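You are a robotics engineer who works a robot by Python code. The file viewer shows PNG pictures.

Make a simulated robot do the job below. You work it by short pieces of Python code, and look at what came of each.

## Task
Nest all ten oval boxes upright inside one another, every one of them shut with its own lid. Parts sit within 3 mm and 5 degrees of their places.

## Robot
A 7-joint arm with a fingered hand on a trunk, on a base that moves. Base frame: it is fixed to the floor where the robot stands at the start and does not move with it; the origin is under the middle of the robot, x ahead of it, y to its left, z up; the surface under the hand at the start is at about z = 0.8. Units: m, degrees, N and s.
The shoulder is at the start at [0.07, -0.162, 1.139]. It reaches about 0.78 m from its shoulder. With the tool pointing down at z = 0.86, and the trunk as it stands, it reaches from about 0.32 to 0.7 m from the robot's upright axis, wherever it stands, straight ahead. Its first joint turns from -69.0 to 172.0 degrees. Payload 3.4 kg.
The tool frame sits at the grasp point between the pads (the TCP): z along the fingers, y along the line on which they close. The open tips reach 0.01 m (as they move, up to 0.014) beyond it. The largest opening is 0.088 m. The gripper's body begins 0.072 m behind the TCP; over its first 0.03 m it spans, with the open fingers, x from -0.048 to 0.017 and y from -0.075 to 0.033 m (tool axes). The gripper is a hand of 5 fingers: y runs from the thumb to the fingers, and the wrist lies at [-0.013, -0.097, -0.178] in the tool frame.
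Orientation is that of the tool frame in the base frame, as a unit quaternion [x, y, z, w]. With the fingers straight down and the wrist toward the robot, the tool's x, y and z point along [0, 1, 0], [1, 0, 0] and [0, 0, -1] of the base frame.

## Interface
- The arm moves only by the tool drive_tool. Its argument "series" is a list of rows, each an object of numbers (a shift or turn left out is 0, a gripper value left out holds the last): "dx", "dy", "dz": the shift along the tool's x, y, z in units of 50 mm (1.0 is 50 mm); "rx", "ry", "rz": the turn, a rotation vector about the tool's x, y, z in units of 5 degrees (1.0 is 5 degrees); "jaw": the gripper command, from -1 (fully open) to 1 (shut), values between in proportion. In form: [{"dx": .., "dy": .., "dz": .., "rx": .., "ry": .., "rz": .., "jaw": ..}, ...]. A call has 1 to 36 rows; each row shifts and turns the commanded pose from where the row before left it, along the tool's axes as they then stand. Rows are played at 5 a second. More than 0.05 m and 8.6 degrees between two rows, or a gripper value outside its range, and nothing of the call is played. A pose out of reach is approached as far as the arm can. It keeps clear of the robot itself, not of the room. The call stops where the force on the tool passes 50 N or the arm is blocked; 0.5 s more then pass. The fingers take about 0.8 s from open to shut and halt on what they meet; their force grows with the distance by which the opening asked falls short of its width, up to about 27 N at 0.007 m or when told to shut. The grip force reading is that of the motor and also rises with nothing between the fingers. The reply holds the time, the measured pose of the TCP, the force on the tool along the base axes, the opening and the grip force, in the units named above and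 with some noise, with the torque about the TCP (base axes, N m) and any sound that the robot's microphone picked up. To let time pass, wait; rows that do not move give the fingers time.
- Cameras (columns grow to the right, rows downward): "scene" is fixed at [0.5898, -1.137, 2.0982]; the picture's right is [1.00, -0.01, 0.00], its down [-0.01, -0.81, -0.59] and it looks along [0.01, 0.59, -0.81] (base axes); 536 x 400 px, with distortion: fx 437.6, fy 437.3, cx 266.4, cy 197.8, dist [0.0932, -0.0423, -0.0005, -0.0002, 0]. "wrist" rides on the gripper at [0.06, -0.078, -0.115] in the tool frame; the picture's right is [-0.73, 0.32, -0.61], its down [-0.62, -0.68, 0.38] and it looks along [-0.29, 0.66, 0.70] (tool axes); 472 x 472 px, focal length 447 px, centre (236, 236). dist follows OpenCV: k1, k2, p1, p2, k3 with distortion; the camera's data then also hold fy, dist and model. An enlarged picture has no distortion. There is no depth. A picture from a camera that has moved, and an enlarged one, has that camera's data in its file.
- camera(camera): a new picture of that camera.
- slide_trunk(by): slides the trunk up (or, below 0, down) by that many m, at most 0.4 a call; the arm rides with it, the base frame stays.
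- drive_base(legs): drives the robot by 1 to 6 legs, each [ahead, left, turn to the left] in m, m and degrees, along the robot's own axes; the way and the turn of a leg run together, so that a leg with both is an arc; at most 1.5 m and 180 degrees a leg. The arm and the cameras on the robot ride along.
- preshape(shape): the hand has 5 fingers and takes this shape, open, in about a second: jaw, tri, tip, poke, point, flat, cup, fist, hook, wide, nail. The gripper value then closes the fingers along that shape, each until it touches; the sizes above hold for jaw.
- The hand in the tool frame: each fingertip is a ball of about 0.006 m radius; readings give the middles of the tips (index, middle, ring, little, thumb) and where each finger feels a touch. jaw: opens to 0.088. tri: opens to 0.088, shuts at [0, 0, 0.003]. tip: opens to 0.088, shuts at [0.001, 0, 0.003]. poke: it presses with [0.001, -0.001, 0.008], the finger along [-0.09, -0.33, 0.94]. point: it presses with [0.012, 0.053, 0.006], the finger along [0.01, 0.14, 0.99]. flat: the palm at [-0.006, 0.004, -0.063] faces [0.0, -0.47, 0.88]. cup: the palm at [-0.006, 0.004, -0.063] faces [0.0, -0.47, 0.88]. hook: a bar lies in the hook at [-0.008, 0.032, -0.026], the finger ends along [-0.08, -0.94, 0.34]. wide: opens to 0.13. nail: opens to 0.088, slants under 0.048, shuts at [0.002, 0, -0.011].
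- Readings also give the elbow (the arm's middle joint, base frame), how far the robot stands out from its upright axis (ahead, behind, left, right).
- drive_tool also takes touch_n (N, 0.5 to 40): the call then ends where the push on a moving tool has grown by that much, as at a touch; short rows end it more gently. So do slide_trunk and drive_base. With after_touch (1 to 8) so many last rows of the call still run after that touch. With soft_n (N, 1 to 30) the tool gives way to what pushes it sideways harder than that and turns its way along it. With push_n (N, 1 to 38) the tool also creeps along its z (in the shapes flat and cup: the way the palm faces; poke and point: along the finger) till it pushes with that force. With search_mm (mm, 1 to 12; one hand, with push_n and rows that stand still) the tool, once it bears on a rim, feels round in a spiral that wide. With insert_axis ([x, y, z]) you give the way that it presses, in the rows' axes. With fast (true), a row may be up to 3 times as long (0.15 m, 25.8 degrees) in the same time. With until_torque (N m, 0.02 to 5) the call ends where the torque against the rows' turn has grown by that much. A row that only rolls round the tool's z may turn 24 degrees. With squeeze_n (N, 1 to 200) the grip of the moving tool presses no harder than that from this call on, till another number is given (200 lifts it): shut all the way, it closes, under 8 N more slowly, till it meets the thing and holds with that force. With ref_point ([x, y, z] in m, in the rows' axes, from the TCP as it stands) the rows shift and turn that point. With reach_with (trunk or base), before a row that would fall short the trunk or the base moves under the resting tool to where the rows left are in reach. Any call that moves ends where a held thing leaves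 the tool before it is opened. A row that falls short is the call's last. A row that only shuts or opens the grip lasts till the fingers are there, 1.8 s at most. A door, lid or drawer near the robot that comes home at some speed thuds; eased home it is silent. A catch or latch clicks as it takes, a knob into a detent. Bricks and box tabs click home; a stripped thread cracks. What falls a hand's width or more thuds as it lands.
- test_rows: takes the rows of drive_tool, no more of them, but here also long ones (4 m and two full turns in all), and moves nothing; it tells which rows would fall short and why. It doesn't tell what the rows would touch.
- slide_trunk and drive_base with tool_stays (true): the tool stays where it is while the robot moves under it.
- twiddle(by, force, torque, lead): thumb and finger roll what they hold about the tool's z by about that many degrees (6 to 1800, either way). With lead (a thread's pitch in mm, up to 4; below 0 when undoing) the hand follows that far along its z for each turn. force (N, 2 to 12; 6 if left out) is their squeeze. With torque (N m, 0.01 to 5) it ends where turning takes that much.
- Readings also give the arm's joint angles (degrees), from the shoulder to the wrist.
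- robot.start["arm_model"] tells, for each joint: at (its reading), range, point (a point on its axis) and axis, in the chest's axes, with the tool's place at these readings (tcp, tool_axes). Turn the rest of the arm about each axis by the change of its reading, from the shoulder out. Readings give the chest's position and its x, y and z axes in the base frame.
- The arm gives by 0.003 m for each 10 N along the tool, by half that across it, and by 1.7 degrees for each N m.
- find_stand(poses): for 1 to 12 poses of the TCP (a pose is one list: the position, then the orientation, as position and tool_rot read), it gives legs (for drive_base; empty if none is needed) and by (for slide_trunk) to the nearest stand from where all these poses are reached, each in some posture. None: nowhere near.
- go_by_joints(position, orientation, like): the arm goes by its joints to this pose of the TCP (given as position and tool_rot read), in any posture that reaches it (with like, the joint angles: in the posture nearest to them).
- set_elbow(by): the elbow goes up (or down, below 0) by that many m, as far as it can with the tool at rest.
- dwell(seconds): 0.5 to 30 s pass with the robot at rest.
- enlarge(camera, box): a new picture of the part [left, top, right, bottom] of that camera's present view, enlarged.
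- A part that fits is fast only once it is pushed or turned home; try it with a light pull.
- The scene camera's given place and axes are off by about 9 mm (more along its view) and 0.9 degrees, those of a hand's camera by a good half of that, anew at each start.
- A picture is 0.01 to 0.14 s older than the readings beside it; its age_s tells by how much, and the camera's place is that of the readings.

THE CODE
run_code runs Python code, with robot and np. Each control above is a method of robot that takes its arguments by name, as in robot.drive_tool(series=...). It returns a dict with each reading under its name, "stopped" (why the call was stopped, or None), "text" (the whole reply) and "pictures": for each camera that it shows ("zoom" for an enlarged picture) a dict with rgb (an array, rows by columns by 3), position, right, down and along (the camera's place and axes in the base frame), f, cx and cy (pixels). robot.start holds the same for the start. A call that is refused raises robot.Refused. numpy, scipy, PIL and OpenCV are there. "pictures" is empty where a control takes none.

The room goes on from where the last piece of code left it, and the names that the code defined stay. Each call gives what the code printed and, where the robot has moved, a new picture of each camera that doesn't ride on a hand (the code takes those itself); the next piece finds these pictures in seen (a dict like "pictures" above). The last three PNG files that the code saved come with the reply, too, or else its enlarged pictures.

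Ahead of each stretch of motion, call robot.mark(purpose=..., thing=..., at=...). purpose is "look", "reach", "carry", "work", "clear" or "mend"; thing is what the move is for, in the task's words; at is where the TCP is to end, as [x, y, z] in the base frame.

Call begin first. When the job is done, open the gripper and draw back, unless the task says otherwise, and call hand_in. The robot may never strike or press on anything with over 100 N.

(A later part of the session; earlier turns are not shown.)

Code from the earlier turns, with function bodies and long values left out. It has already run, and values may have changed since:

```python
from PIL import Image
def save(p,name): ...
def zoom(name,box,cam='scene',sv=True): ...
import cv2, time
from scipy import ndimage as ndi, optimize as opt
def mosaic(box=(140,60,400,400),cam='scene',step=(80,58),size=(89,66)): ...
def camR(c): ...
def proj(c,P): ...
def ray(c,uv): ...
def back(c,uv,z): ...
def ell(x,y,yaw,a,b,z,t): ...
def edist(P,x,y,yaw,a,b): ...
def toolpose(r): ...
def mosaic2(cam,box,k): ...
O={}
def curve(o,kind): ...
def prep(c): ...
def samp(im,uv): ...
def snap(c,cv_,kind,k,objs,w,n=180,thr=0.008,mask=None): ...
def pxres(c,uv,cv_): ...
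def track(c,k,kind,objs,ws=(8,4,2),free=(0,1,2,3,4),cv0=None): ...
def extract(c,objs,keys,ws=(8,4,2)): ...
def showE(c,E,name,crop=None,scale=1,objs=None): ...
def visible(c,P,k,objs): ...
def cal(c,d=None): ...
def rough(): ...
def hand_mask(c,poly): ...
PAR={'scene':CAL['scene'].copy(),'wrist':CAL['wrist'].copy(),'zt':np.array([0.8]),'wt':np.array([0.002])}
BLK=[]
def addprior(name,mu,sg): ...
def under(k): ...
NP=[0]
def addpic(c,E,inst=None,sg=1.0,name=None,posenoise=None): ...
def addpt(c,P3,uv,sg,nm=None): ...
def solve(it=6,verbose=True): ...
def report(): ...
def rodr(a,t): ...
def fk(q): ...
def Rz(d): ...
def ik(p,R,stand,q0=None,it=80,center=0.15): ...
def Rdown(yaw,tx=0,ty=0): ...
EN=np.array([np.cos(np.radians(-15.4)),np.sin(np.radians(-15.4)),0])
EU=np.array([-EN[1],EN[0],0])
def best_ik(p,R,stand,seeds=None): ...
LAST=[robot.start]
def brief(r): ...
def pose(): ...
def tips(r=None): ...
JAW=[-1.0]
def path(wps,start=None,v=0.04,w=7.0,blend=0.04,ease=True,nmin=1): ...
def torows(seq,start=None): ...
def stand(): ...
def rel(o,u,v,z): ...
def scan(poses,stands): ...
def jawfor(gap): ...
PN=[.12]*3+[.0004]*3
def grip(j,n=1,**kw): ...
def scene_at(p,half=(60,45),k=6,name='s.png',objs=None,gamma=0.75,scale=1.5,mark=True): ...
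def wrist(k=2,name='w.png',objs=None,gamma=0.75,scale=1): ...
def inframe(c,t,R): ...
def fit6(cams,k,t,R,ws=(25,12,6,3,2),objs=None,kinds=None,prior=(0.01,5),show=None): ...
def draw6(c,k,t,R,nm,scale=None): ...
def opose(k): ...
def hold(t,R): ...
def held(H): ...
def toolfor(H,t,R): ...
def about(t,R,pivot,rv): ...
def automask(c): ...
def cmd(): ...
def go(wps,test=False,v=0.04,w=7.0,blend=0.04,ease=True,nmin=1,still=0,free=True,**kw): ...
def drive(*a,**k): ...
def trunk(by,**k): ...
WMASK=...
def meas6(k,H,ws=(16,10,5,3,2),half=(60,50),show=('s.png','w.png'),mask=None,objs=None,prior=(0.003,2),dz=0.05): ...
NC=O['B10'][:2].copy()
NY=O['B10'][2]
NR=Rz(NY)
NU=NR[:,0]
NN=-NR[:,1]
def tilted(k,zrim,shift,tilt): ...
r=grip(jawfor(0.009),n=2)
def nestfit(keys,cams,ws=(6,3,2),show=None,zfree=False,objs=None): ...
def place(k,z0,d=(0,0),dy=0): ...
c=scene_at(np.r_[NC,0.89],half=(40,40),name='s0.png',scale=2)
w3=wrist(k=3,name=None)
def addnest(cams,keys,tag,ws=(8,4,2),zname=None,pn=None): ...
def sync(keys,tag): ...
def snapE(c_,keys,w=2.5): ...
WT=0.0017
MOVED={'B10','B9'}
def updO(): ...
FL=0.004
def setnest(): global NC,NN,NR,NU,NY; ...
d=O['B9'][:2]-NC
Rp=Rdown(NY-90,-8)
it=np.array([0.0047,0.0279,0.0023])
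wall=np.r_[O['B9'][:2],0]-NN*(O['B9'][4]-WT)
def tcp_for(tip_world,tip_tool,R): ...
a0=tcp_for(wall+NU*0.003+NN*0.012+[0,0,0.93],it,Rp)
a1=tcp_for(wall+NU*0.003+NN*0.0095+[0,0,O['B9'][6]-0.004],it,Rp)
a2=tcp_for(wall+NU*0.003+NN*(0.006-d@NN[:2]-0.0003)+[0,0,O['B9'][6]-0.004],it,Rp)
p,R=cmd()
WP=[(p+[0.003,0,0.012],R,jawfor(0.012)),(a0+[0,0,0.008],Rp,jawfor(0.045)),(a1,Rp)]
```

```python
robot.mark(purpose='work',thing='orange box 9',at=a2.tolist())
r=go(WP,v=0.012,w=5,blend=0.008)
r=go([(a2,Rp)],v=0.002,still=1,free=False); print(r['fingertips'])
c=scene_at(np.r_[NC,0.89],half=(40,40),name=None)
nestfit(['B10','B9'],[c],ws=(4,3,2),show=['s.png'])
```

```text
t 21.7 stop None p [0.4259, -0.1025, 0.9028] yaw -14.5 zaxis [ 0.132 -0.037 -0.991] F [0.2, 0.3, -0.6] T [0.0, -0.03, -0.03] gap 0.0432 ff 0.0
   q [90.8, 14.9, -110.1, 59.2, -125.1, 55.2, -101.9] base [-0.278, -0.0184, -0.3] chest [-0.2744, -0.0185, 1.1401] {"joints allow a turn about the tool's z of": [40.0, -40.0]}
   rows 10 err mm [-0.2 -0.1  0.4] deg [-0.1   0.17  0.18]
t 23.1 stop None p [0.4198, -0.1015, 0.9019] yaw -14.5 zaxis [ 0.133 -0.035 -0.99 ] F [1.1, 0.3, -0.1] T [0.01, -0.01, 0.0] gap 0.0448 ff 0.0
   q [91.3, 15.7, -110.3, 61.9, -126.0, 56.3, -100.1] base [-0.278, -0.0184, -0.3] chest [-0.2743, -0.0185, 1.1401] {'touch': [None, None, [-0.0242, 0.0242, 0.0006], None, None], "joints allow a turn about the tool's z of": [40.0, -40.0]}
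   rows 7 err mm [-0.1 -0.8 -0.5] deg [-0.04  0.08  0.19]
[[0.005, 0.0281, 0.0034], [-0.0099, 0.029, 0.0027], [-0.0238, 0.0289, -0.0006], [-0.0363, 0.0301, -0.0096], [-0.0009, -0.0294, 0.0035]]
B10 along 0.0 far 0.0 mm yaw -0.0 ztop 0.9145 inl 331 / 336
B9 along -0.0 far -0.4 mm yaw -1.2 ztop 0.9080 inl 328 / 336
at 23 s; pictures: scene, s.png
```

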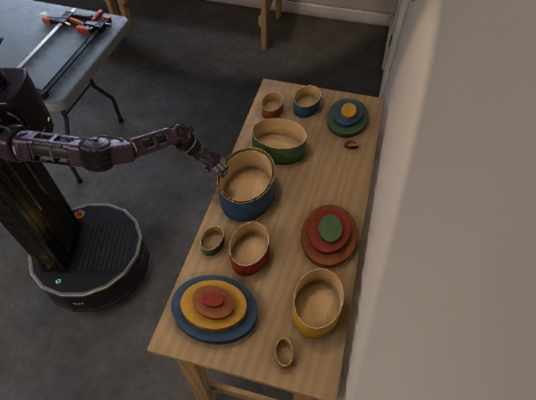

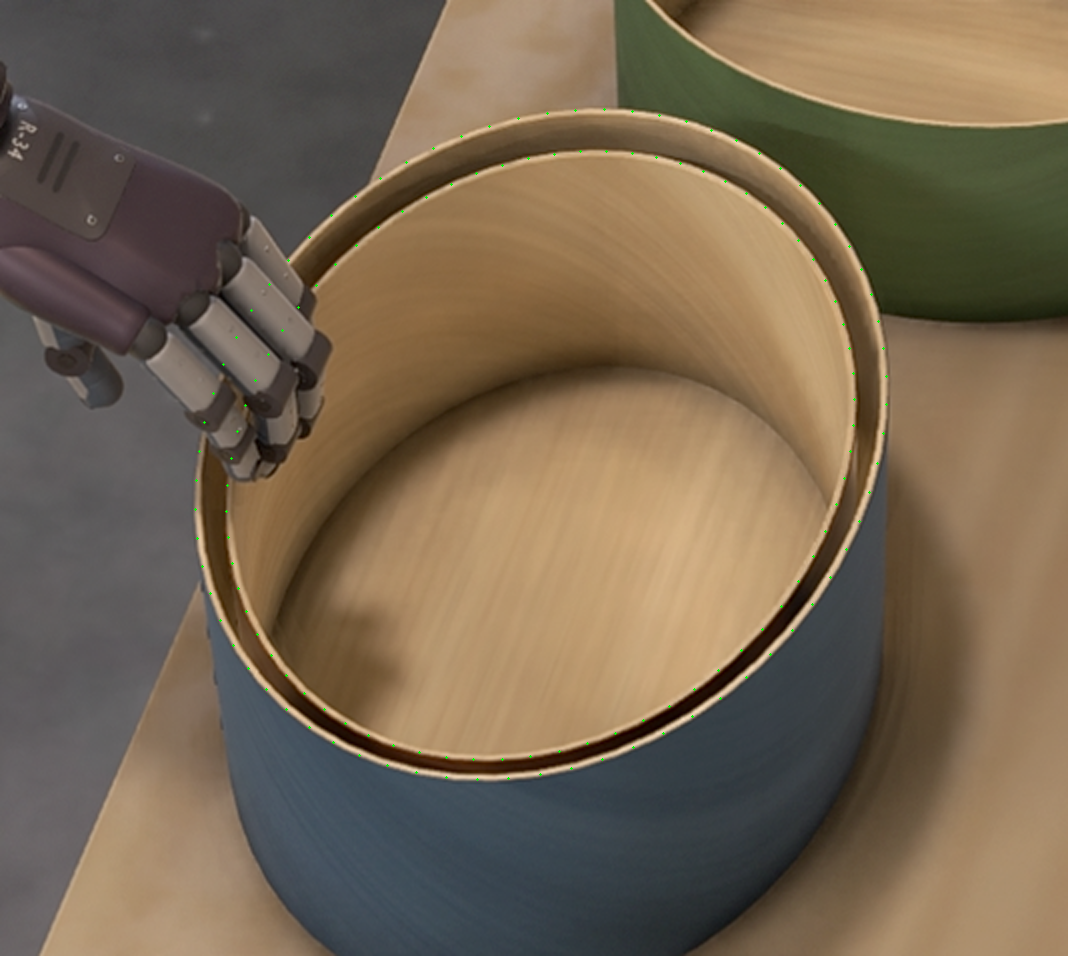

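```python
INS=np.array([[0.005,0.0725,-0.026],[-0.009,0.0735,-0.026],[-0.023,0.0725,-0.028],[-0.038,0.063,-0.029],[-0.001,-0.0705,-0.012]])
def inside_comp(o,p,R): return (edist(p+INS@R.T,o[0],o[1],o[2],o[3]-WT,o[4]-WT)+0.0065)*1000
o=O['B8']
for dy in(0,-5,-10):
  for u in(0.022,0.028,0.034):
    R8=Rdown(o[2]-90+dy); 
    v=opt.brentq(lambda v:(lambda c_:c_[1]-c_[4])(inside_comp(o,rel(o,-u,v,0),R8)),-.02,.02)
    print(dy,u,round(v,4),np.round(inside_comp(o,rel(o,-u,v,0),R8),1))
g8=rel(o,-0.028,0,0.855); R8=Rdown(o[2]-95)
stands=[(*(n*EN+u*EU)[:2],h,z) for n in(0.16,0.2) for u in(-0.2,-0.12,-0.05,0.02) for h in(35,50,65) for z in(1.139,)]
scan([(g8,R8),(g8+[0,0,.13],R8)],stands)
```

```text
0 0.022 0.0023 [-1.3  2.2  5.2  2.6  2.2]
0 0.028 0.0025 [-0.5  3.6  7.2  5.4  3.6]
0 0.034 0.0027 [0.4 5.2 9.4 8.5 5.2]
-5 0.022 0.0032 [-1.   2.   4.6  1.5  2. ]
-5 0.028 0.0037 [-0.3  3.4  6.6  4.4  3.4]
-5 0.034 0.0042 [0.7 5.  8.9 7.6 5. ]
-10 0.022 0.0041 [-1.   1.6  3.7  0.2  1.6]
-10 0.028 0.0049 [-0.2  3.   5.8  3.3  3. ]
-10 0.034 0.0057 [0.7 4.6 8.2 6.6 4.6]
[ 0.161 -0.169 50.     1.139] [26. 18.] n=0.200
[ 0.18  -0.101 50.     1.139] [26. 18.] n=0.200
[ 0.18  -0.101 35.     1.139] [26. 17.] n=0.200
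[ 0.161 -0.169 65.     1.139] [27. 16.] n=0.200
[ 1.980e-01 -3.400e-02  3.500e+01  1.139e+00] [23. 15.] n=0.200
[ 0.14  -0.246 65.     1.139] [22. 15.] n=0.200
at 23 s; pictures: none, as the robot has not moved
```

```python
def asif(p,R,st_new):
    """the pose that the hand must take now so that it is at p,R after the drive"""
    s_=stand(); Q=Rz(s_[2]-st_new[2]); return np.r_[s_[:2],0]+Q@(np.array(p)-np.r_[st_new[:2],0]),Q@R
def nu(n,u,h,z=1.139): return (*(n*EN+u*EU)[:2],h,z)
g8=rel(o,-0.031,0.0053,O['B8'][6]-0.038); R8=Rdown(o[2]-100); st8=nu(0.18,-0.10,45)
scan([(g8,R8),(g8+[0,0,.12],R8)],[st8])
pa,Ra=asif(g8+[0,0,0.115],R8,st8); p,R=cmd()
robot.mark(purpose='reach',thing='green box 8',at=g8.tolist())
WP=[(p+NN*0.005+[0,0,0.045],R,JAW[0]),(pa,Ra,jawfor(0.10))]
go(WP,test=True); r=go(WP,blend=0.02); r=drive(*st8[:3]); print(st8)
```

```text
[ 0.147 -0.144 45.     1.139] [29. 21.] n=0.180
9 every row is in reach
t 25.4 stop None p [0.2608, -0.2327, 0.972] yaw 20.0 zaxis [ 0.002  0.003 -1.   ] F [0.2, 0.1, -0.9] T [-0.02, -0.04, 0.0] gap 0.101 ff 0.2
   q [107.2, 60.5, -111.5, 106.0, -102.3, 48.3, -148.3] base [-0.278, -0.0183, -0.3] chest [-0.275, -0.0183, 1.142] {"joints allow a turn about the tool's z of": [110.0, -10.0]}
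   rows 9 err mm [-0.5  1.6  1.6] deg [ 0.19 -0.13 -0.05]
t 28.5 stop None p [0.6828, 0.0882, 0.9697] yaw 64.9 zaxis [-0.003  0.005 -1.   ] F [0.4, 0.2, 0.4] T [0.0, 0.01, 0.02] gap 0.1006 ff 0.0
   q [107.2, 60.5, -111.5, 105.9, -102.2, 48.3, -148.3] base [0.1523, -0.1397, 45.3] chest [0.1523, -0.1389, 1.142] 
(np.float64(0.14698156101345894), np.float64(-0.1442096415710366), 45, 1.139)
at 28 s; pictures: scene
```

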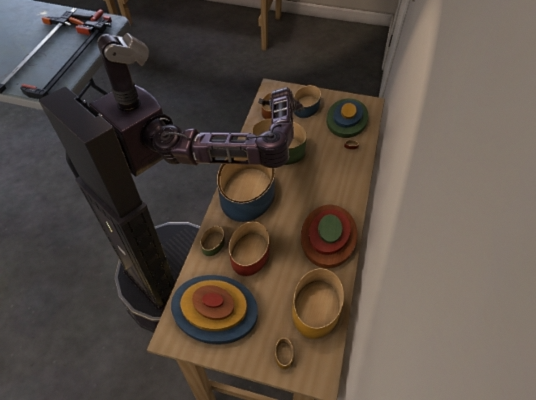

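```python
w=wrist(k=3,objs={k:O[k] for k in O if k not in MOVED},scale=0.7,gamma=0.8); print(LAST[0]['fingertips'])
```

```text
[[0.0043, 0.0554, -0.0005], [-0.0086, 0.056, 0.0], [-0.0229, 0.0558, -0.0024], [-0.036, 0.0544, -0.0201], [0.0005, -0.0555, -0.0023]]
at 28 s; pictures: w.png
```

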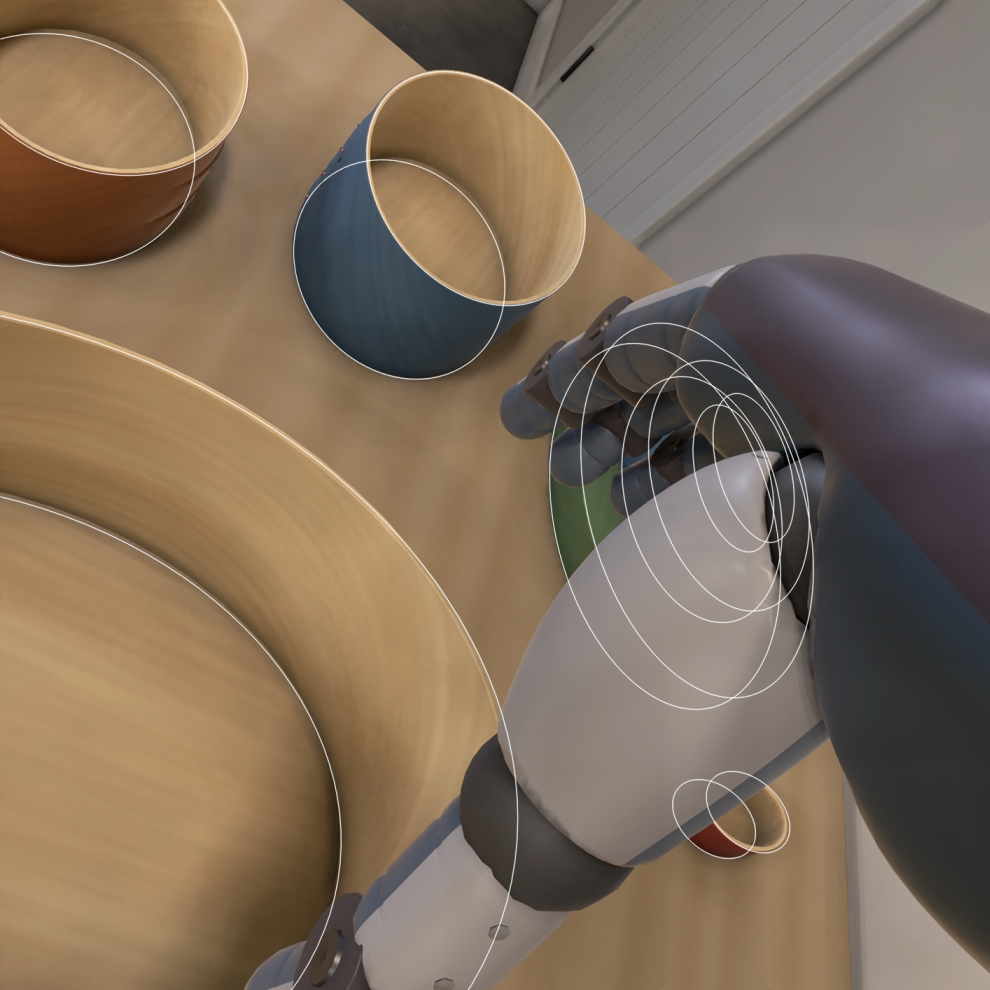

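```python
w['raw']['mask']=w['mask']=hand_mask(w,np.array([(490,400),(620,285),(780,240),(990,300),(990,990),(835,740),(640,880),(570,920),(520,990),(235,990),(340,885),(490,720),(540,600),(545,450)])/0.7)
E=extract(w,O,['B8','B4','B5','B1'],ws=(5,3,2)); print({a:len(b) for a,b in E.items()}); addpic(w,E,posenoise=PN,sg=1.5); SD=solve(3); updO(); sync(['B10'],'n1'); setnest()
nestfit(['B10','B9'],[cal(c)],ws=(3,2))
o=O['B8']; g8=rel(o,-0.031,0.0053,O['B8'][6]-0.038); R8=Rdown(o[2]-100)
r=go([(g8+[0,0,0.06],R8),(g8,R8)],v=0.03); print(r['fingertips'],r.get('touch'))
r=grip(jawfor(0.122),n=2)
```

```text
{('B8', 'ro'): 46, ('B8', 'ri'): 47, ('B4', 'ro'): 82, ('B4', 'ri'): 84, ('B4', 'bo'): 27, ('B5', 'ro'): 180, ('B5', 'ri'): 180, ('B5', 'bo'): 66, ('B1', 'ro'): 96, ('B1', 'ri'): 92, ('B1', 'bo'): 16}
cost 464.2
scene [-0.7052  0.1612  0.1461  0.0036 -0.0095 -0.0009] +- [0.0362 0.0637 0.067  0.002  0.0011 0.0022]
wrist [-0.1695 -0.376  -0.3288  0.0055  0.0038 -0.0044] +- [0.0808 0.0786 0.0758 0.0003 0.0003 0.0005]
zt [0.8005] +- [0.0005]
wt [0.0016] +- [0.0001]
B10 along 0.0 far 0.0 mm yaw -0.0 ztop 0.9144 inl 331 / 336
B9 along -0.1 far -0.4 mm yaw -1.2 ztop 0.9080 inl 328 / 335
t 30.0 stop None p [0.6751, 0.0842, 0.8547] yaw 65.0 zaxis [-0.001  0.004 -1.   ] F [-0.5, 0.5, -0.2] T [0.03, 0.04, -0.02] gap 0.1006 ff 0.1
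   q [91.2, 58.9, -113.6, 103.7, -121.0, 36.5, -137.5] base [0.1524, -0.1398, 45.3] chest [0.152, -0.1391, 1.142] {"joints allow a turn about the tool's z of": [130.0, -10.0]}
   rows 6 err mm [-2.7  1.2 -0.6] deg [ 0.25  0.06 -0.02]
[[0.0043, 0.0554, -0.0005], [-0.0086, 0.056, 0.0], [-0.0229, 0.0558, -0.0024], [-0.036, 0.0544, -0.0201], [0.0005, -0.0555, -0.0023]] None
t 31.4 stop None p [0.6765, 0.0841, 0.8561] yaw 64.9 zaxis [-0.001  0.006 -1.   ] F [-0.5, 0.3, 0.9] T [0.02, 0.02, -0.02] gap 0.1241 ff 7.9
   q [91.2, 59.0, -113.6, 103.8, -121.0, 36.5, -137.5] base [0.1524, -0.1398, 45.3] chest [0.152, -0.139, 1.142] {'mean force': [0.02, 0.27, -0.53], 'touch': [None, None, None, [-0.0413, 0.068, -0.0296], None], "joints allow a turn about the tool's z of": [130.0, -10.0]}
   tips [[0.005, 0.066, -0.0084], [-0.0096, 0.0663, -0.0075], [-0.0241, 0.0674, -0.011], [-0.0369, 0.0628, -0.0292], [-0.0003, -0.0681, -0.0094]]
at 31 s; pictures: scene
```

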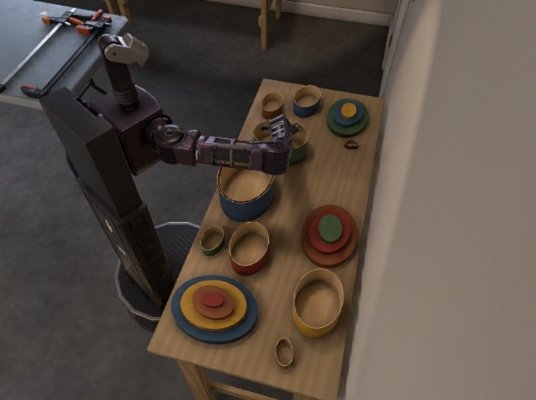

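```python
r=grip(-1.0,n=3); w=wrist(objs={'B8':O['B8']}); print(np.round(inside_comp(O['B8'],*pose()),1))
```

```text
t 32.9 stop None p [0.6765, 0.084, 0.8559] yaw 64.9 zaxis [-0.003  0.007 -1.   ] F [0.8, -0.1, 0.7] T [0.05, -0.03, -0.01] gap 0.1298 ff 0.1
   q [91.2, 59.0, -113.6, 103.8, -121.1, 36.5, -137.5] base [0.1524, -0.1398, 45.3] chest [0.152, -0.139, 1.142] {'mean force': [0.04, -0.11, -0.35], 'touch': [None, [-0.0082, 0.0788, -0.0253], [-0.0268, 0.0757, -0.0163], None, [-0.0065, -0.0773, -0.0141]], "joints allow a turn about the tool's z of": [130.0, -10.0]}
   tips [[0.0049, 0.0703, -0.0117], [-0.0094, 0.0707, -0.0109], [-0.0233, 0.071, -0.016], [-0.039, 0.0659, -0.0324], [-0.0015, -0.0699, -0.013]]
[0.1 3.5 6.5 4.2 2.8]
at 33 s; pictures: scene, w.png
```

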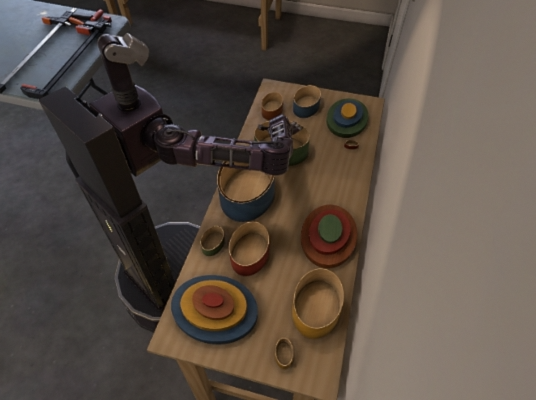

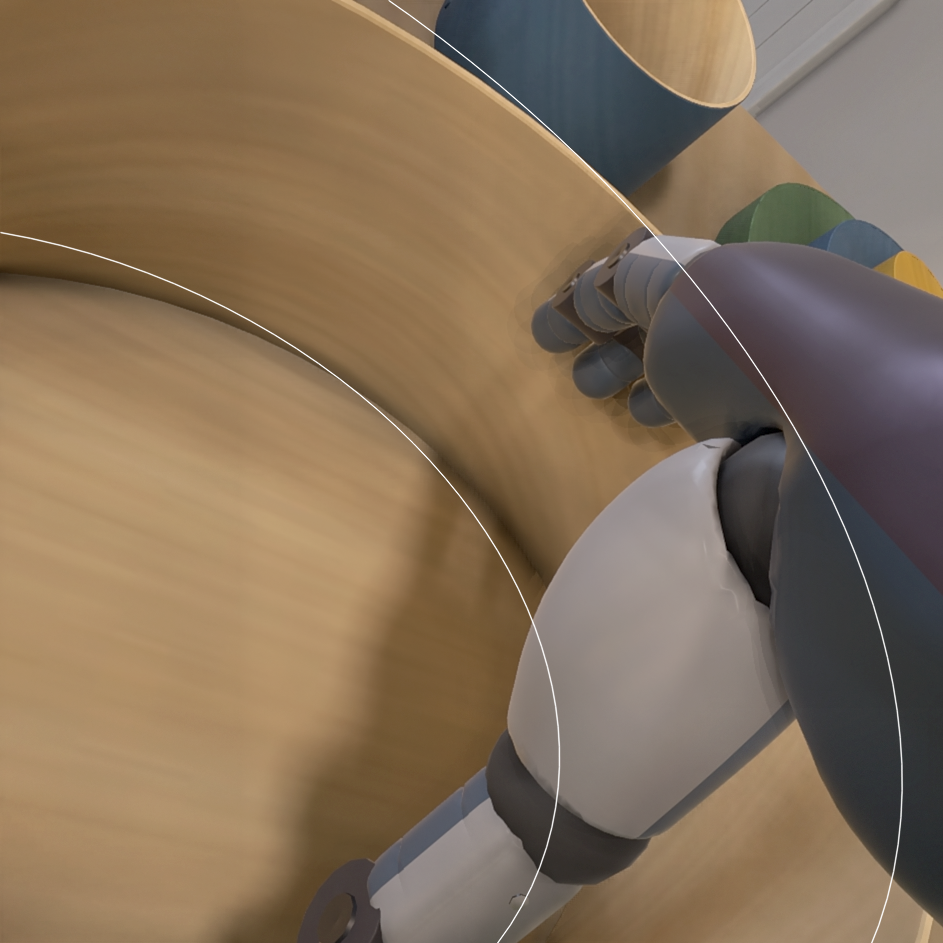

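```python
MOVED.add('B8')
c=scene_at(np.r_[O['B8'][:2],0.87],half=(42,32),name='s0.png',scale=2,objs={'B8':O['B8']})
w['mask']=hand_mask(w,[(520,310),(620,220),(750,230),(943,280),(943,943),(790,720),(640,860),(520,943),(290,943),(500,740),(570,500),(560,380)])
old=O['B8'].copy()
for w_ in((14,10,6),(4,3,2)): nestfit(['B8'],[c,w],ws=w_,show=['s.png','w.png'])
print(O['B8']-old, np.round(inside_comp(O['B8'],*pose()),1))
```

```text
B8 along 243.5 far 74.0 mm yaw -84.3 ztop 0.8933 inl 222 / 332
B8 along 243.1 far 74.0 mm yaw -84.0 ztop 0.8933 inl 234 / 283
[ 1.06835211e-02 -7.25851046e-03  6.22371807e+00  0.00000000e+00
  0.00000000e+00  1.38945160e-07  1.38945160e-07] [-0.   1.3  2.3 -2.5 -2.4]
at 33 s; pictures: s0.png, s.png, w.png
```

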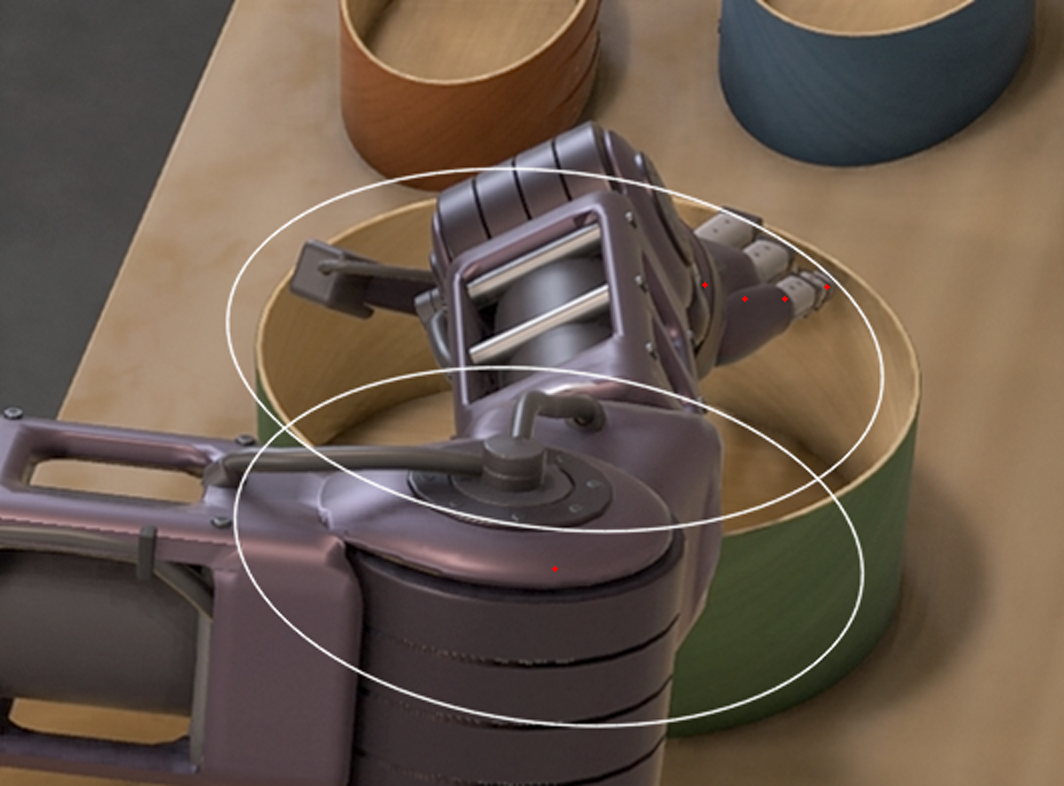

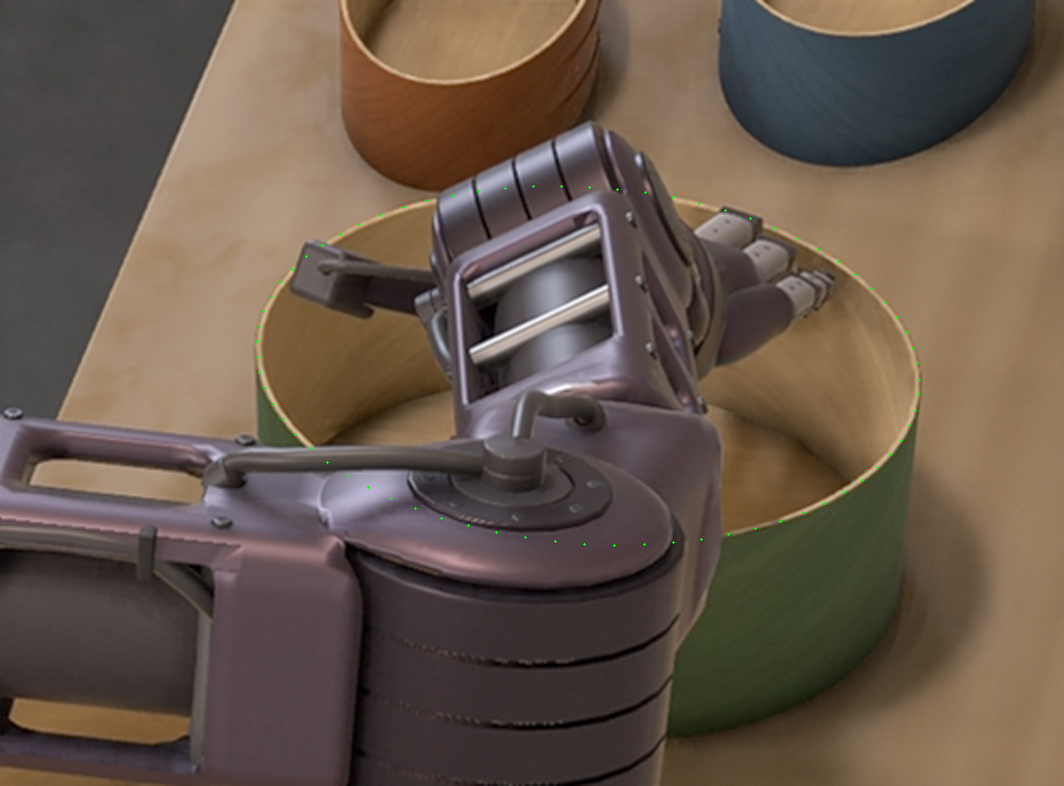

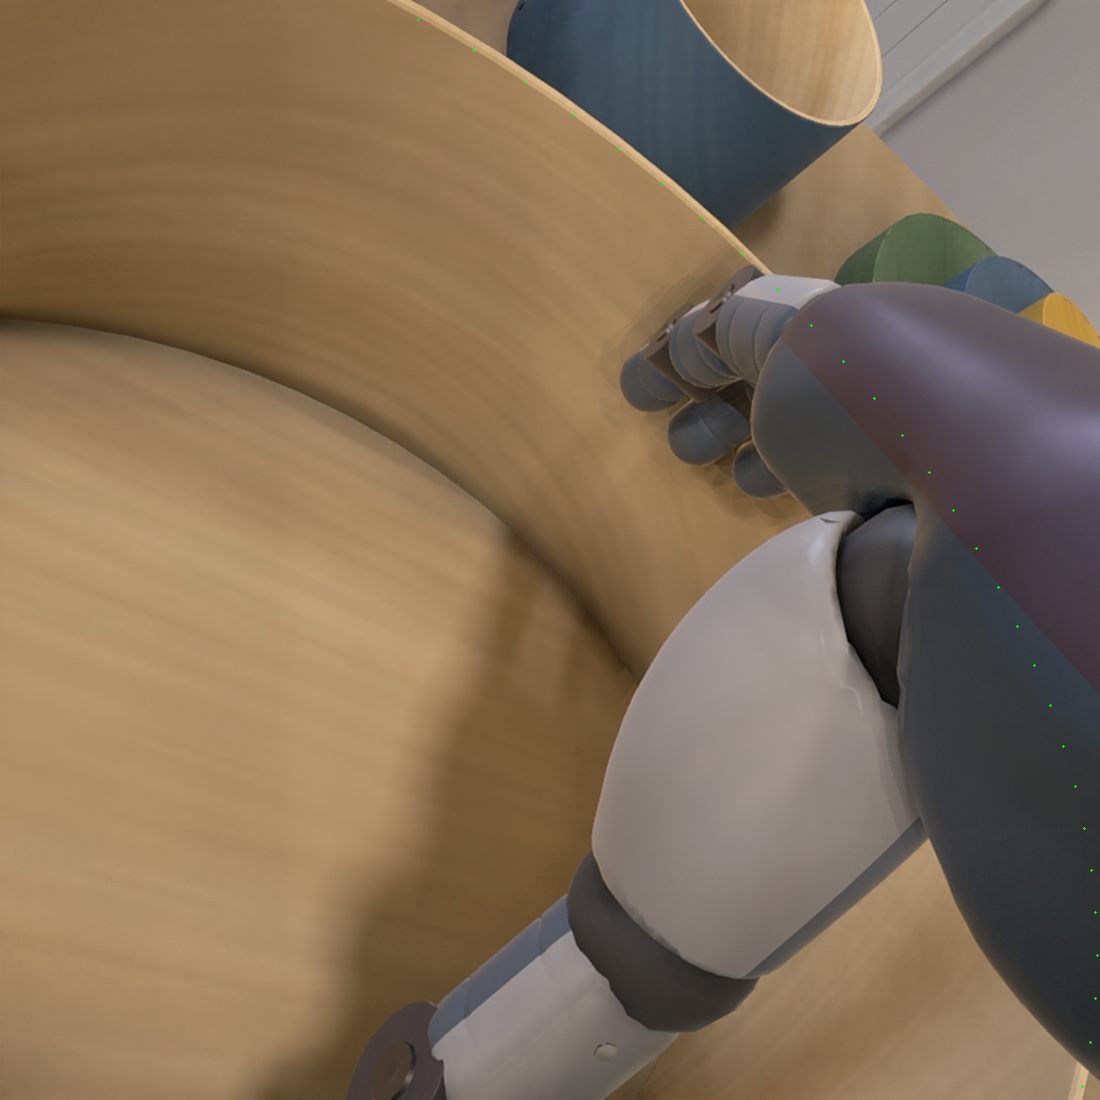

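```python
o=O['B8']; print(o,stand())
for yw in(78,84,90):
    g8=rel(o,-0.003,0.081,o[6]-0.009); R8=Rdown(yw,-24); print(yw,g8)
    q,e,m,pts=ik(g8,R8,stand(),q0=LAST[0]['joint angles']); print('here',np.round(q),e,m,pts[3])
    scan([(g8,R8),(g8+[0,0,.14],R8)],[nu(n,u,h) for n in(0.19,0.22) for u in(-0.33,-0.25,-0.18) for h in(60,75)])
```

```text
[6.59874250e-01 8.88660223e-02 1.71290293e+02 1.07576820e-01
 8.08735828e-02 8.00507461e-01 8.93271931e-01] (0.152, -0.139, np.float64(45.097235001286684), 1.142)
78 [0.65057396 0.00834581 0.88427193]
here [  68.   85.  -96.  118. -134.    6. -150.] 2.0362008028433472e-09 21.6778631229042 [ 0.56709189 -0.38138678  1.11815768]
[ 0.124 -0.377 60.     1.139] [25. 20.] n=0.220
[ 0.146 -0.299 60.     1.139] [16. 20.] n=0.220
[ 0.146 -0.299 75.     1.139] [11. 16.] n=0.220
[ 0.117 -0.291 60.     1.139] [25.  8.] n=0.190
[ 0.164 -0.232 75.     1.139] [19.  8.] n=0.220
[ 0.124 -0.377 75.     1.139] [ 7. 15.] n=0.220
84 [0.65057396 0.00834581 0.88427193]
here [ 115.   80. -147.  114. -150.   -5. -132.] 0.006722889193998396 0.0 [ 0.58019532 -0.36274807  1.15084796]
[ 0.146 -0.299 60.     1.139] [29.  3.] n=0.220
[ 0.096 -0.369 60.     1.139] [18. -1.] n=0.190
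[ 0.096 -0.369 75.     1.139] [-1 -1] n=0.190
[ 0.117 -0.291 60.     1.139] [20. -1.] n=0.190
[ 0.117 -0.291 75.     1.139] [29. -1.] n=0.190
[ 0.135 -0.224 60.     1.139] [-1 -1] n=0.190
90 [0.65057396 0.00834581 0.88427193]
here [ 117.   77. -147.  110. -164.  -13. -118.] 0.0356793175698984 0.0 [ 0.58512977 -0.35354742  1.158785  ]
[ 0.096 -0.369 60.     1.139] [10. -1.] n=0.190
[ 0.096 -0.369 75.     1.139] [-1 -1] n=0.190
[ 0.117 -0.291 60.     1.139] [ 5. -1.] n=0.190
[ 0.117 -0.291 75.     1.139] [31. -1.] n=0.190
[ 0.135 -0.224 60.     1.139] [-1 -1] n=0.190
[ 0.135 -0.224 75.     1.139] [25. -1.] n=0.190
at 33 s; pictures: none, as the robot has not moved
```

```python
g8=rel(o,-0.003,0.081,o[6]-0.0095); R8=Rdown(77,-21); p,R=cmd()
WP=[(p+[0,0,0.035],R,jawfor(0.10)),(p+[-0.008,-0.02,0.068],Rdown(70,-8),jawfor(0.06)),(g8+[0,0,0.04],R8,jawfor(0.04)),(g8,R8,jawfor(0.026))]
go(WP,test=True,v=0.025,w=5,blend=0.02)
go(WP+[(g8+[0,0.005,0.04],R8),(g8+[-0.01,0.02,0.135],Rdown(60,-24))],test=True,v=0.04,w=8,blend=0.02)
# clearance of the thumb side over the blue rim
for q in([0,-0.02,0.003],[0,-0.04,-0.02],[0,-0.06,-0.05],[0,-0.075,-0.072],[0.06,-0.078,-0.10]):
    P=g8+R8@q; print(np.round(P,3),np.round(edist(P[None],*O['B10'][:5]),3))
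```

```text
10 every row is in reach
11 every row is in reach
[ 0.647 -0.009  0.874] [0.047]
[ 0.641 -0.035  0.888] [0.029]
[ 0.634 -0.064  0.909] [0.012]
[ 0.629 -0.085  0.924] [0.003]
[ 0.568 -0.084  0.949] [-0.059]
at 33 s; pictures: scene
```

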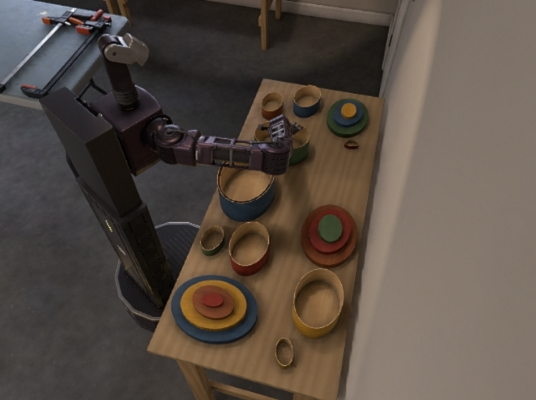

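```python
robot.mark(purpose='mend',thing='green box 8',at=g8.tolist())
r=grip(jawfor(0.10))
r=go(WP[:3],v=0.025,w=5,blend=0.02)
w=wrist(name=None); c=scene_at(np.r_[O['B8'][:2],0.87],half=(42,32),name=None); w['mask']=WMASK
old=O['B8'].copy(); nestfit(['B8'],[c,w],ws=(5,3,2),show=['s.png','w.png']); print(O['B8']-old)
```

```text
t 33.7 stop None p [0.6765, 0.0839, 0.8562] yaw 64.9 zaxis [-0.001  0.004 -1.   ] F [1.1, 0.1, 0.4] T [-0.04, 0.0, -0.03] gap 0.1075 ff 14.5
   q [91.3, 59.0, -113.6, 103.8, -120.9, 36.5, -137.6] base [0.1524, -0.1398, 45.3] chest [0.1519, -0.1391, 1.142] {'mean force': [-0.19, 0.04, -0.22], "joints allow a turn about the tool's z of": [130.0, -10.0]}
   tips [[0.0047, 0.0556, -0.0017], [-0.0093, 0.0559, 0.0003], [-0.0234, 0.057, -0.0044], [-0.0362, 0.054, -0.0218], [0.0003, -0.0583, -0.003]]
t 36.1 stop None p [0.649, 0.0084, 0.9263] yaw 77.1 zaxis [ 0.083  0.349 -0.934] F [-0.1, 0.3, -0.1] T [0.01, -0.03, 0.02] gap 0.0365 ff 0.1
   q [97.6, 86.6, -116.0, 122.5, -115.6, 17.0, -162.3] base [0.1524, -0.1398, 45.3] chest [0.1513, -0.1399, 1.1393] {"joints allow a turn about the tool's z of": [0.0, 0.0]}
   rows 9 err mm [-1.6  0.1  2.5] deg [-0.03 -0.16  0.01]
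B8 along 242.7 far 73.6 mm yaw -84.5 ztop 0.8933 inl 442 / 469
[-5.20197961e-04 -2.83184141e-04 -4.40863731e-01  0.00000000e+00
  0.00000000e+00  6.12093040e-08  6.12093040e-08]
at 36 s; pictures: scene, s.png, w.png
```

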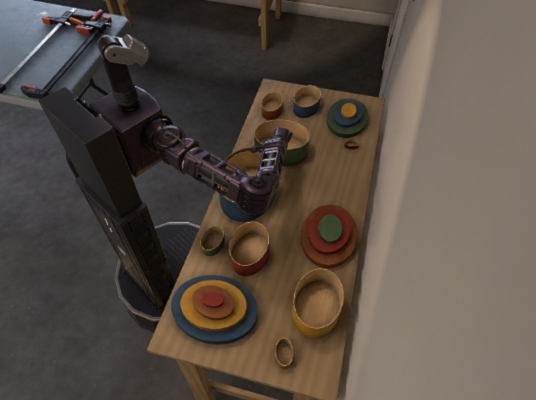

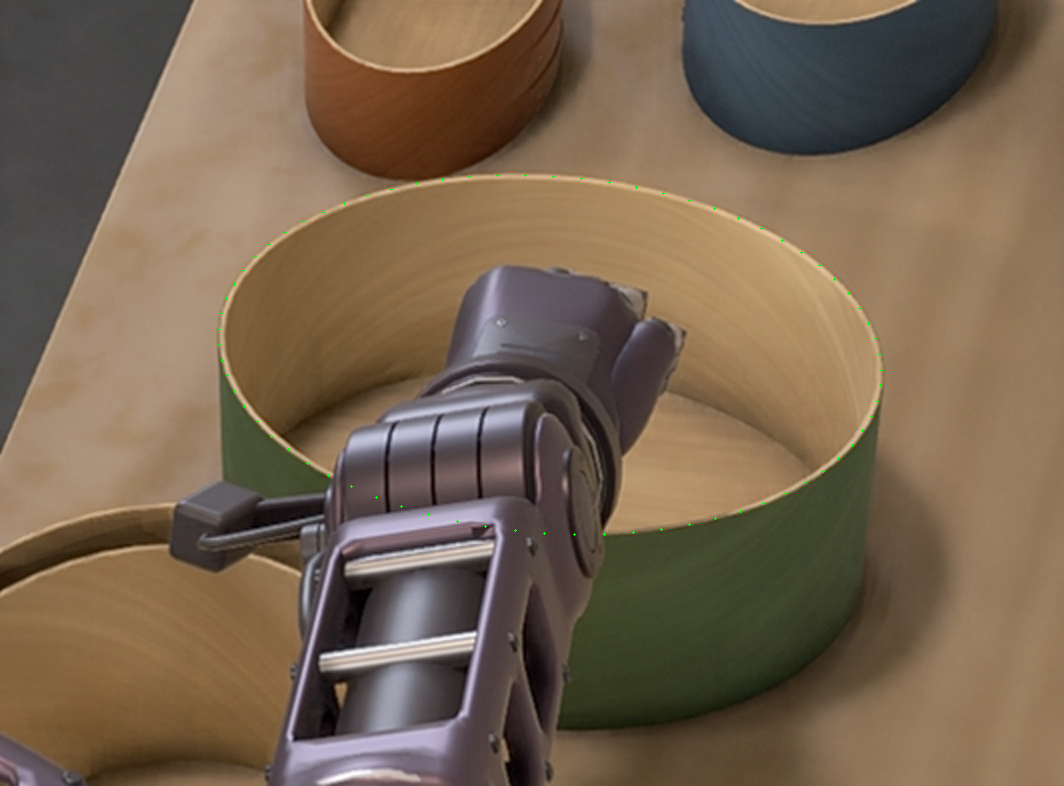

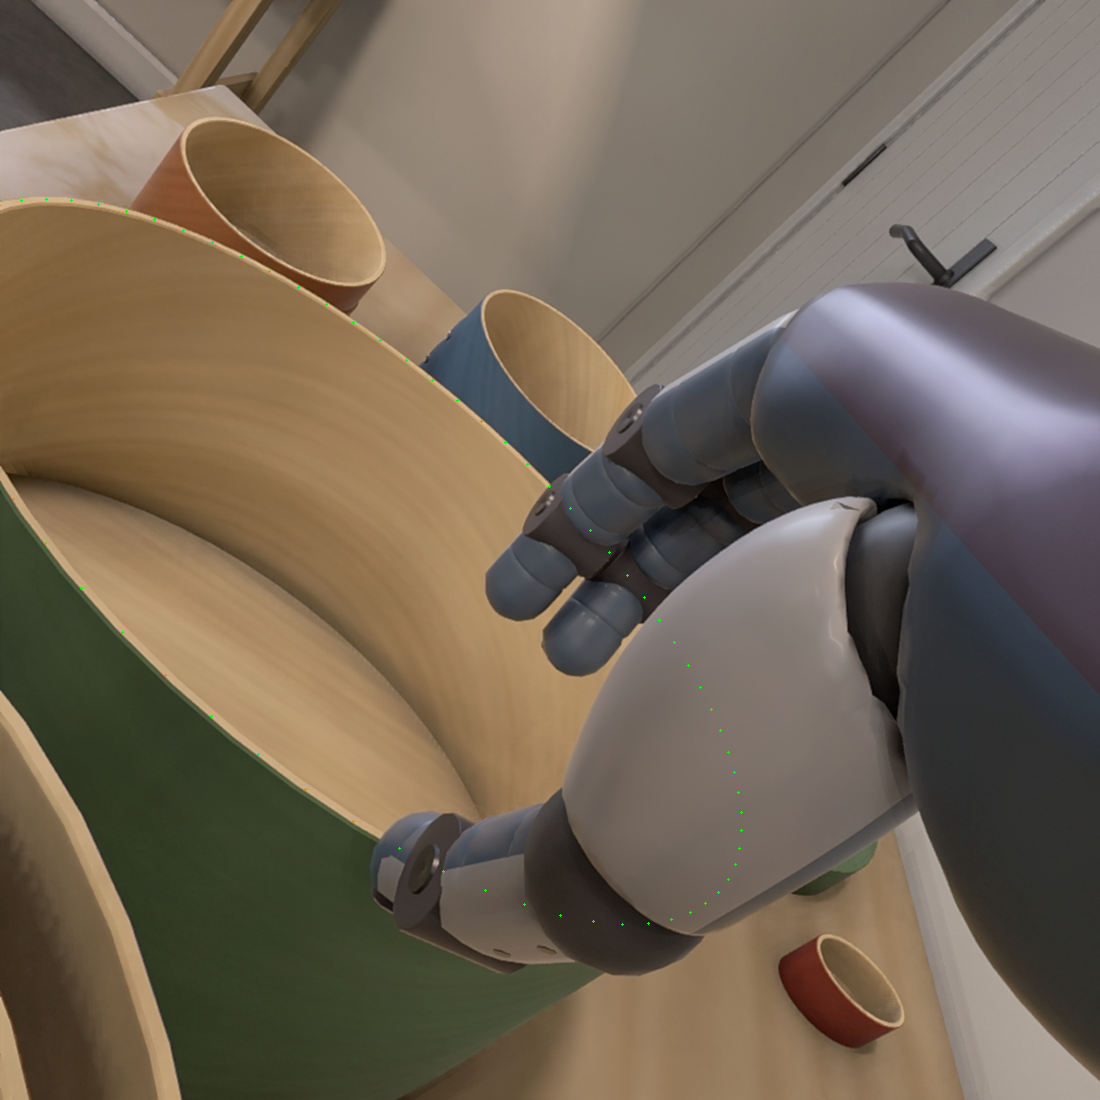

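```python
o=O['B8']; g8=rel(o,-0.003,0.081,o[6]-0.0075)
r=go([(g8,R8,jawfor(0.026))],v=0.02,still=1)
r=grip(1.0)
H=hold(*opose('B8'))
robot.mark(purpose='carry',thing='green box 8',at=[0.45,-0.105,0.925])
r=go([(g8+[0,0.002,0.02],Rdown(76,-22)),(g8+[-0.002,0.008,0.045],Rdown(72,-24))],v=0.01,still=1); print(r['fingertips'])
c=scene_at(held(H)[0]+[0,0,.05],half=(50,40),name='s0.png'); w=wrist(objs=None)
```

```text
t 38.0 stop None p [0.648, 0.0086, 0.888] yaw 77.1 zaxis [ 0.083  0.349 -0.934] F [0.4, 0.4, -0.1] T [0.0, -0.01, -0.03] gap 0.0251 ff 0.1
   q [88.4, 84.1, -114.7, 119.7, -134.7, 11.2, -146.5] base [0.1524, -0.1398, 45.3] chest [0.1513, -0.1399, 1.1393] {"joints allow a turn about the tool's z of": [0.0, 0.0]}
   rows 5 err mm [-1.4  0.5  2.2] deg [-0.03 -0.16  0.01]
t 39.3 stop None p [0.6486, 0.0098, 0.8874] yaw 77.1 zaxis [ 0.083  0.347 -0.934] F [-0.5, 0.3, 0.0] T [-0.04, -0.04, 0.02] gap 0.001 ff 27.3
   q [88.3, 83.9, -114.7, 119.7, -134.8, 11.3, -146.3] base [0.1524, -0.1398, 45.3] chest [0.1514, -0.1398, 1.1393] {'mean force': [0.0, 0.02, 0.24], 'touch': [[0.0053, 0.0018, 0.002], [-0.0093, 0.0024, 0.0019], [-0.0229, 0.0049, -0.0006], [-0.0349, 0.0055, -0.0044], [-0.0009, -0.0024, 0.0033]], "joints allow a turn about the tool's z of": [0.0, 0.0]}
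   tips [[0.0055, 0.0039, 0.0029], [-0.0086, 0.0062, 0.0033], [-0.0224, 0.009, -0.0002], [-0.0356, 0.0027, -0.0101], [-0.0001, -0.0049, 0.0011]]
t 41.4 stop None p [0.6469, 0.0169, 0.9316] yaw 72.0 zaxis [ 0.122  0.385 -0.915] F [-0.3, 0.1, -1.4] T [-0.09, 0.04, -0.01] gap 0.0002 ff 27.3
   q [89.8, 86.4, -108.8, 126.1, -142.1, 19.3, -133.9] base [0.1524, -0.1398, 45.3] chest [0.1515, -0.1398, 1.1393] {'touch': [[0.0061, 0.0051, -0.0003], [-0.0123, 0.0024, 0.0022], [-0.0222, 0.0042, -0.0019], [-0.0333, 0.0029, -0.0061], [0.0009, -0.0006, 0.0026]], "joints allow a turn about the tool's z of": [60.0, 0.0]}
   rows 8 err mm [-0.5  0.8  0.8] deg [-0.14  0.2   0.05]
[[0.0052, 0.0061, 0.0046], [-0.0118, 0.0055, 0.0028], [-0.0226, 0.0063, -0.0007], [-0.0345, -0.0017, -0.0111], [0.0016, -0.0033, 0.0019]]
at 41 s; pictures: scene, s0.png, w.png
```

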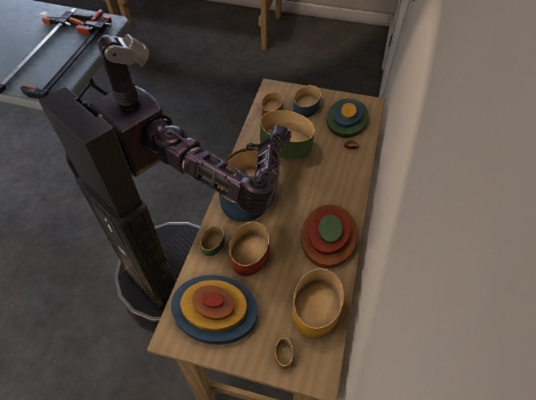

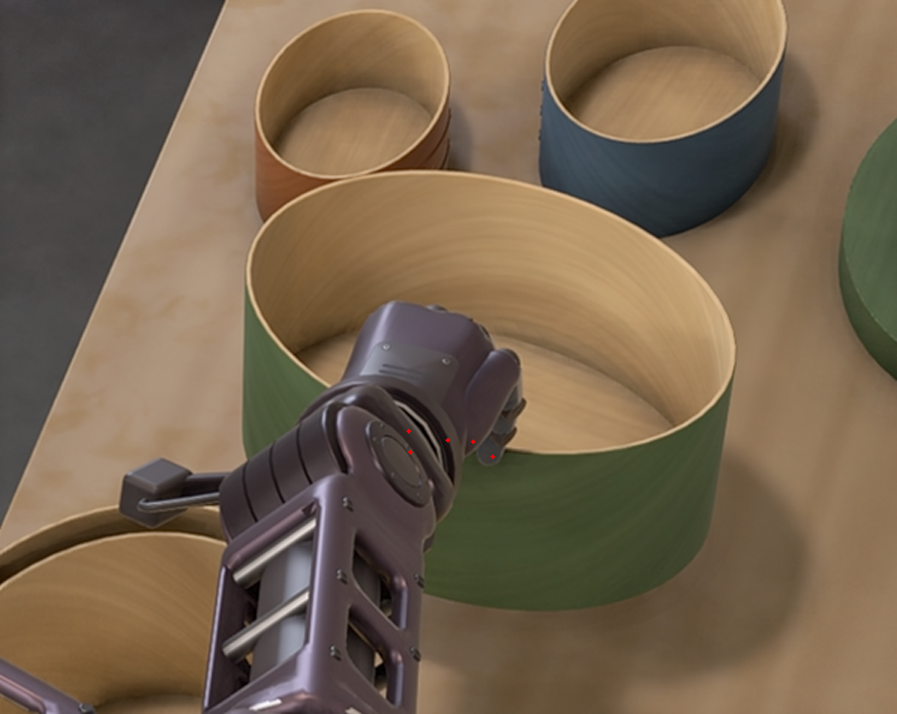

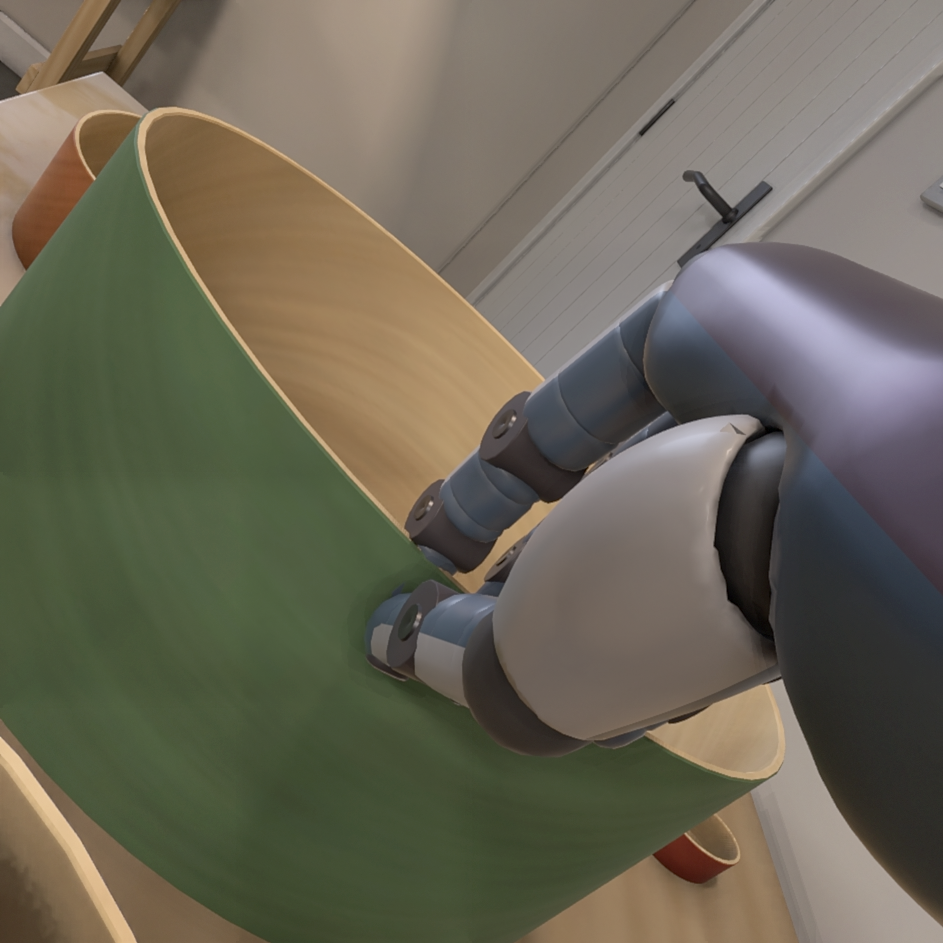

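```python
import io,contextlib
def score6(cams,k,t,R):
    a,b,h=PAR['s'+k]; o=np.array([0,0,0,a,b,0,h]); n=0
    for c_ in cams:
        ci=inframe(c_,t,R)
        for kd in(['ro','ri','bo'] if k[0]=='B' else ['to','bo']):
            uv=snap(ci,curve(o,kd),kd,k,{},5)
            if len(uv): n+=np.sum(np.abs(pxres(ci,uv,curve(o,kd)))<(2.5 if c_['cam']=='wrist' else 1.2))
    return n
def multi6(cams,k,t,R,pivot,rvs,ws=(20,10,5,3,2),prior=(0.003,3),show=('s.png','w.png'),objs=None):
    out=[]
    for rv in rvs:
        with contextlib.redirect_stdout(io.StringIO()):
            try: tt,QQ=fit6(cams,k,*about(t,R,pivot,R@np.radians(rv)),ws=ws,prior=prior,objs=objs)
            except Exception as e: continue
        out.append((score6(cams,k,tt,QQ),tt,QQ))
    out.sort(key=lambda a:-a[0]); print([o_[0] for o_ in out])
    return fit6(cams,k,out[0][1],out[0][2],ws=(3,2),prior=prior,show=show,objs=objs)
w['mask']=WMASK
t8,Q8=multi6([c,w],'B8',*held(H),pose()[0],[(tx,0,rz) for tx in(0,4) for rz in(-6,-12,-18)])
a,b,h=PAR['sB8']; print('tips in box',np.round(((tips()-t8)@Q8-[0,b,h])*1000,1)); H=hold(t8,Q8)
tp,tQ=toolfor(H,np.r_[NC,0.83],NR@Rz(0)); print(tp,np.round(tQ,3))
```

```text
[np.int64(521), np.int64(521), np.int64(521), np.int64(521), np.int64(521), np.int64(521)]
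fit B8 t [0.6768 0.0897 0.8438] yaw 153.4 up [0.028 0.021 0.999] tilt 2.0 inl 523 / 537
tips in box [[  1.6  -6.3  -9. ]
 [-15.4  -7.6  -7.3]
 [-26.1  -8.4  -3.6]
 [-39.5   1.4   2.5]
 [ -3.4   2.7 -10.5]]
[ 0.44702666 -0.11154105  0.91540462] [[ 0.104  0.899  0.425]
 [ 0.994 -0.087 -0.06 ]
 [-0.017  0.429 -0.903]]
at 41 s; pictures: s.png, w.png
```

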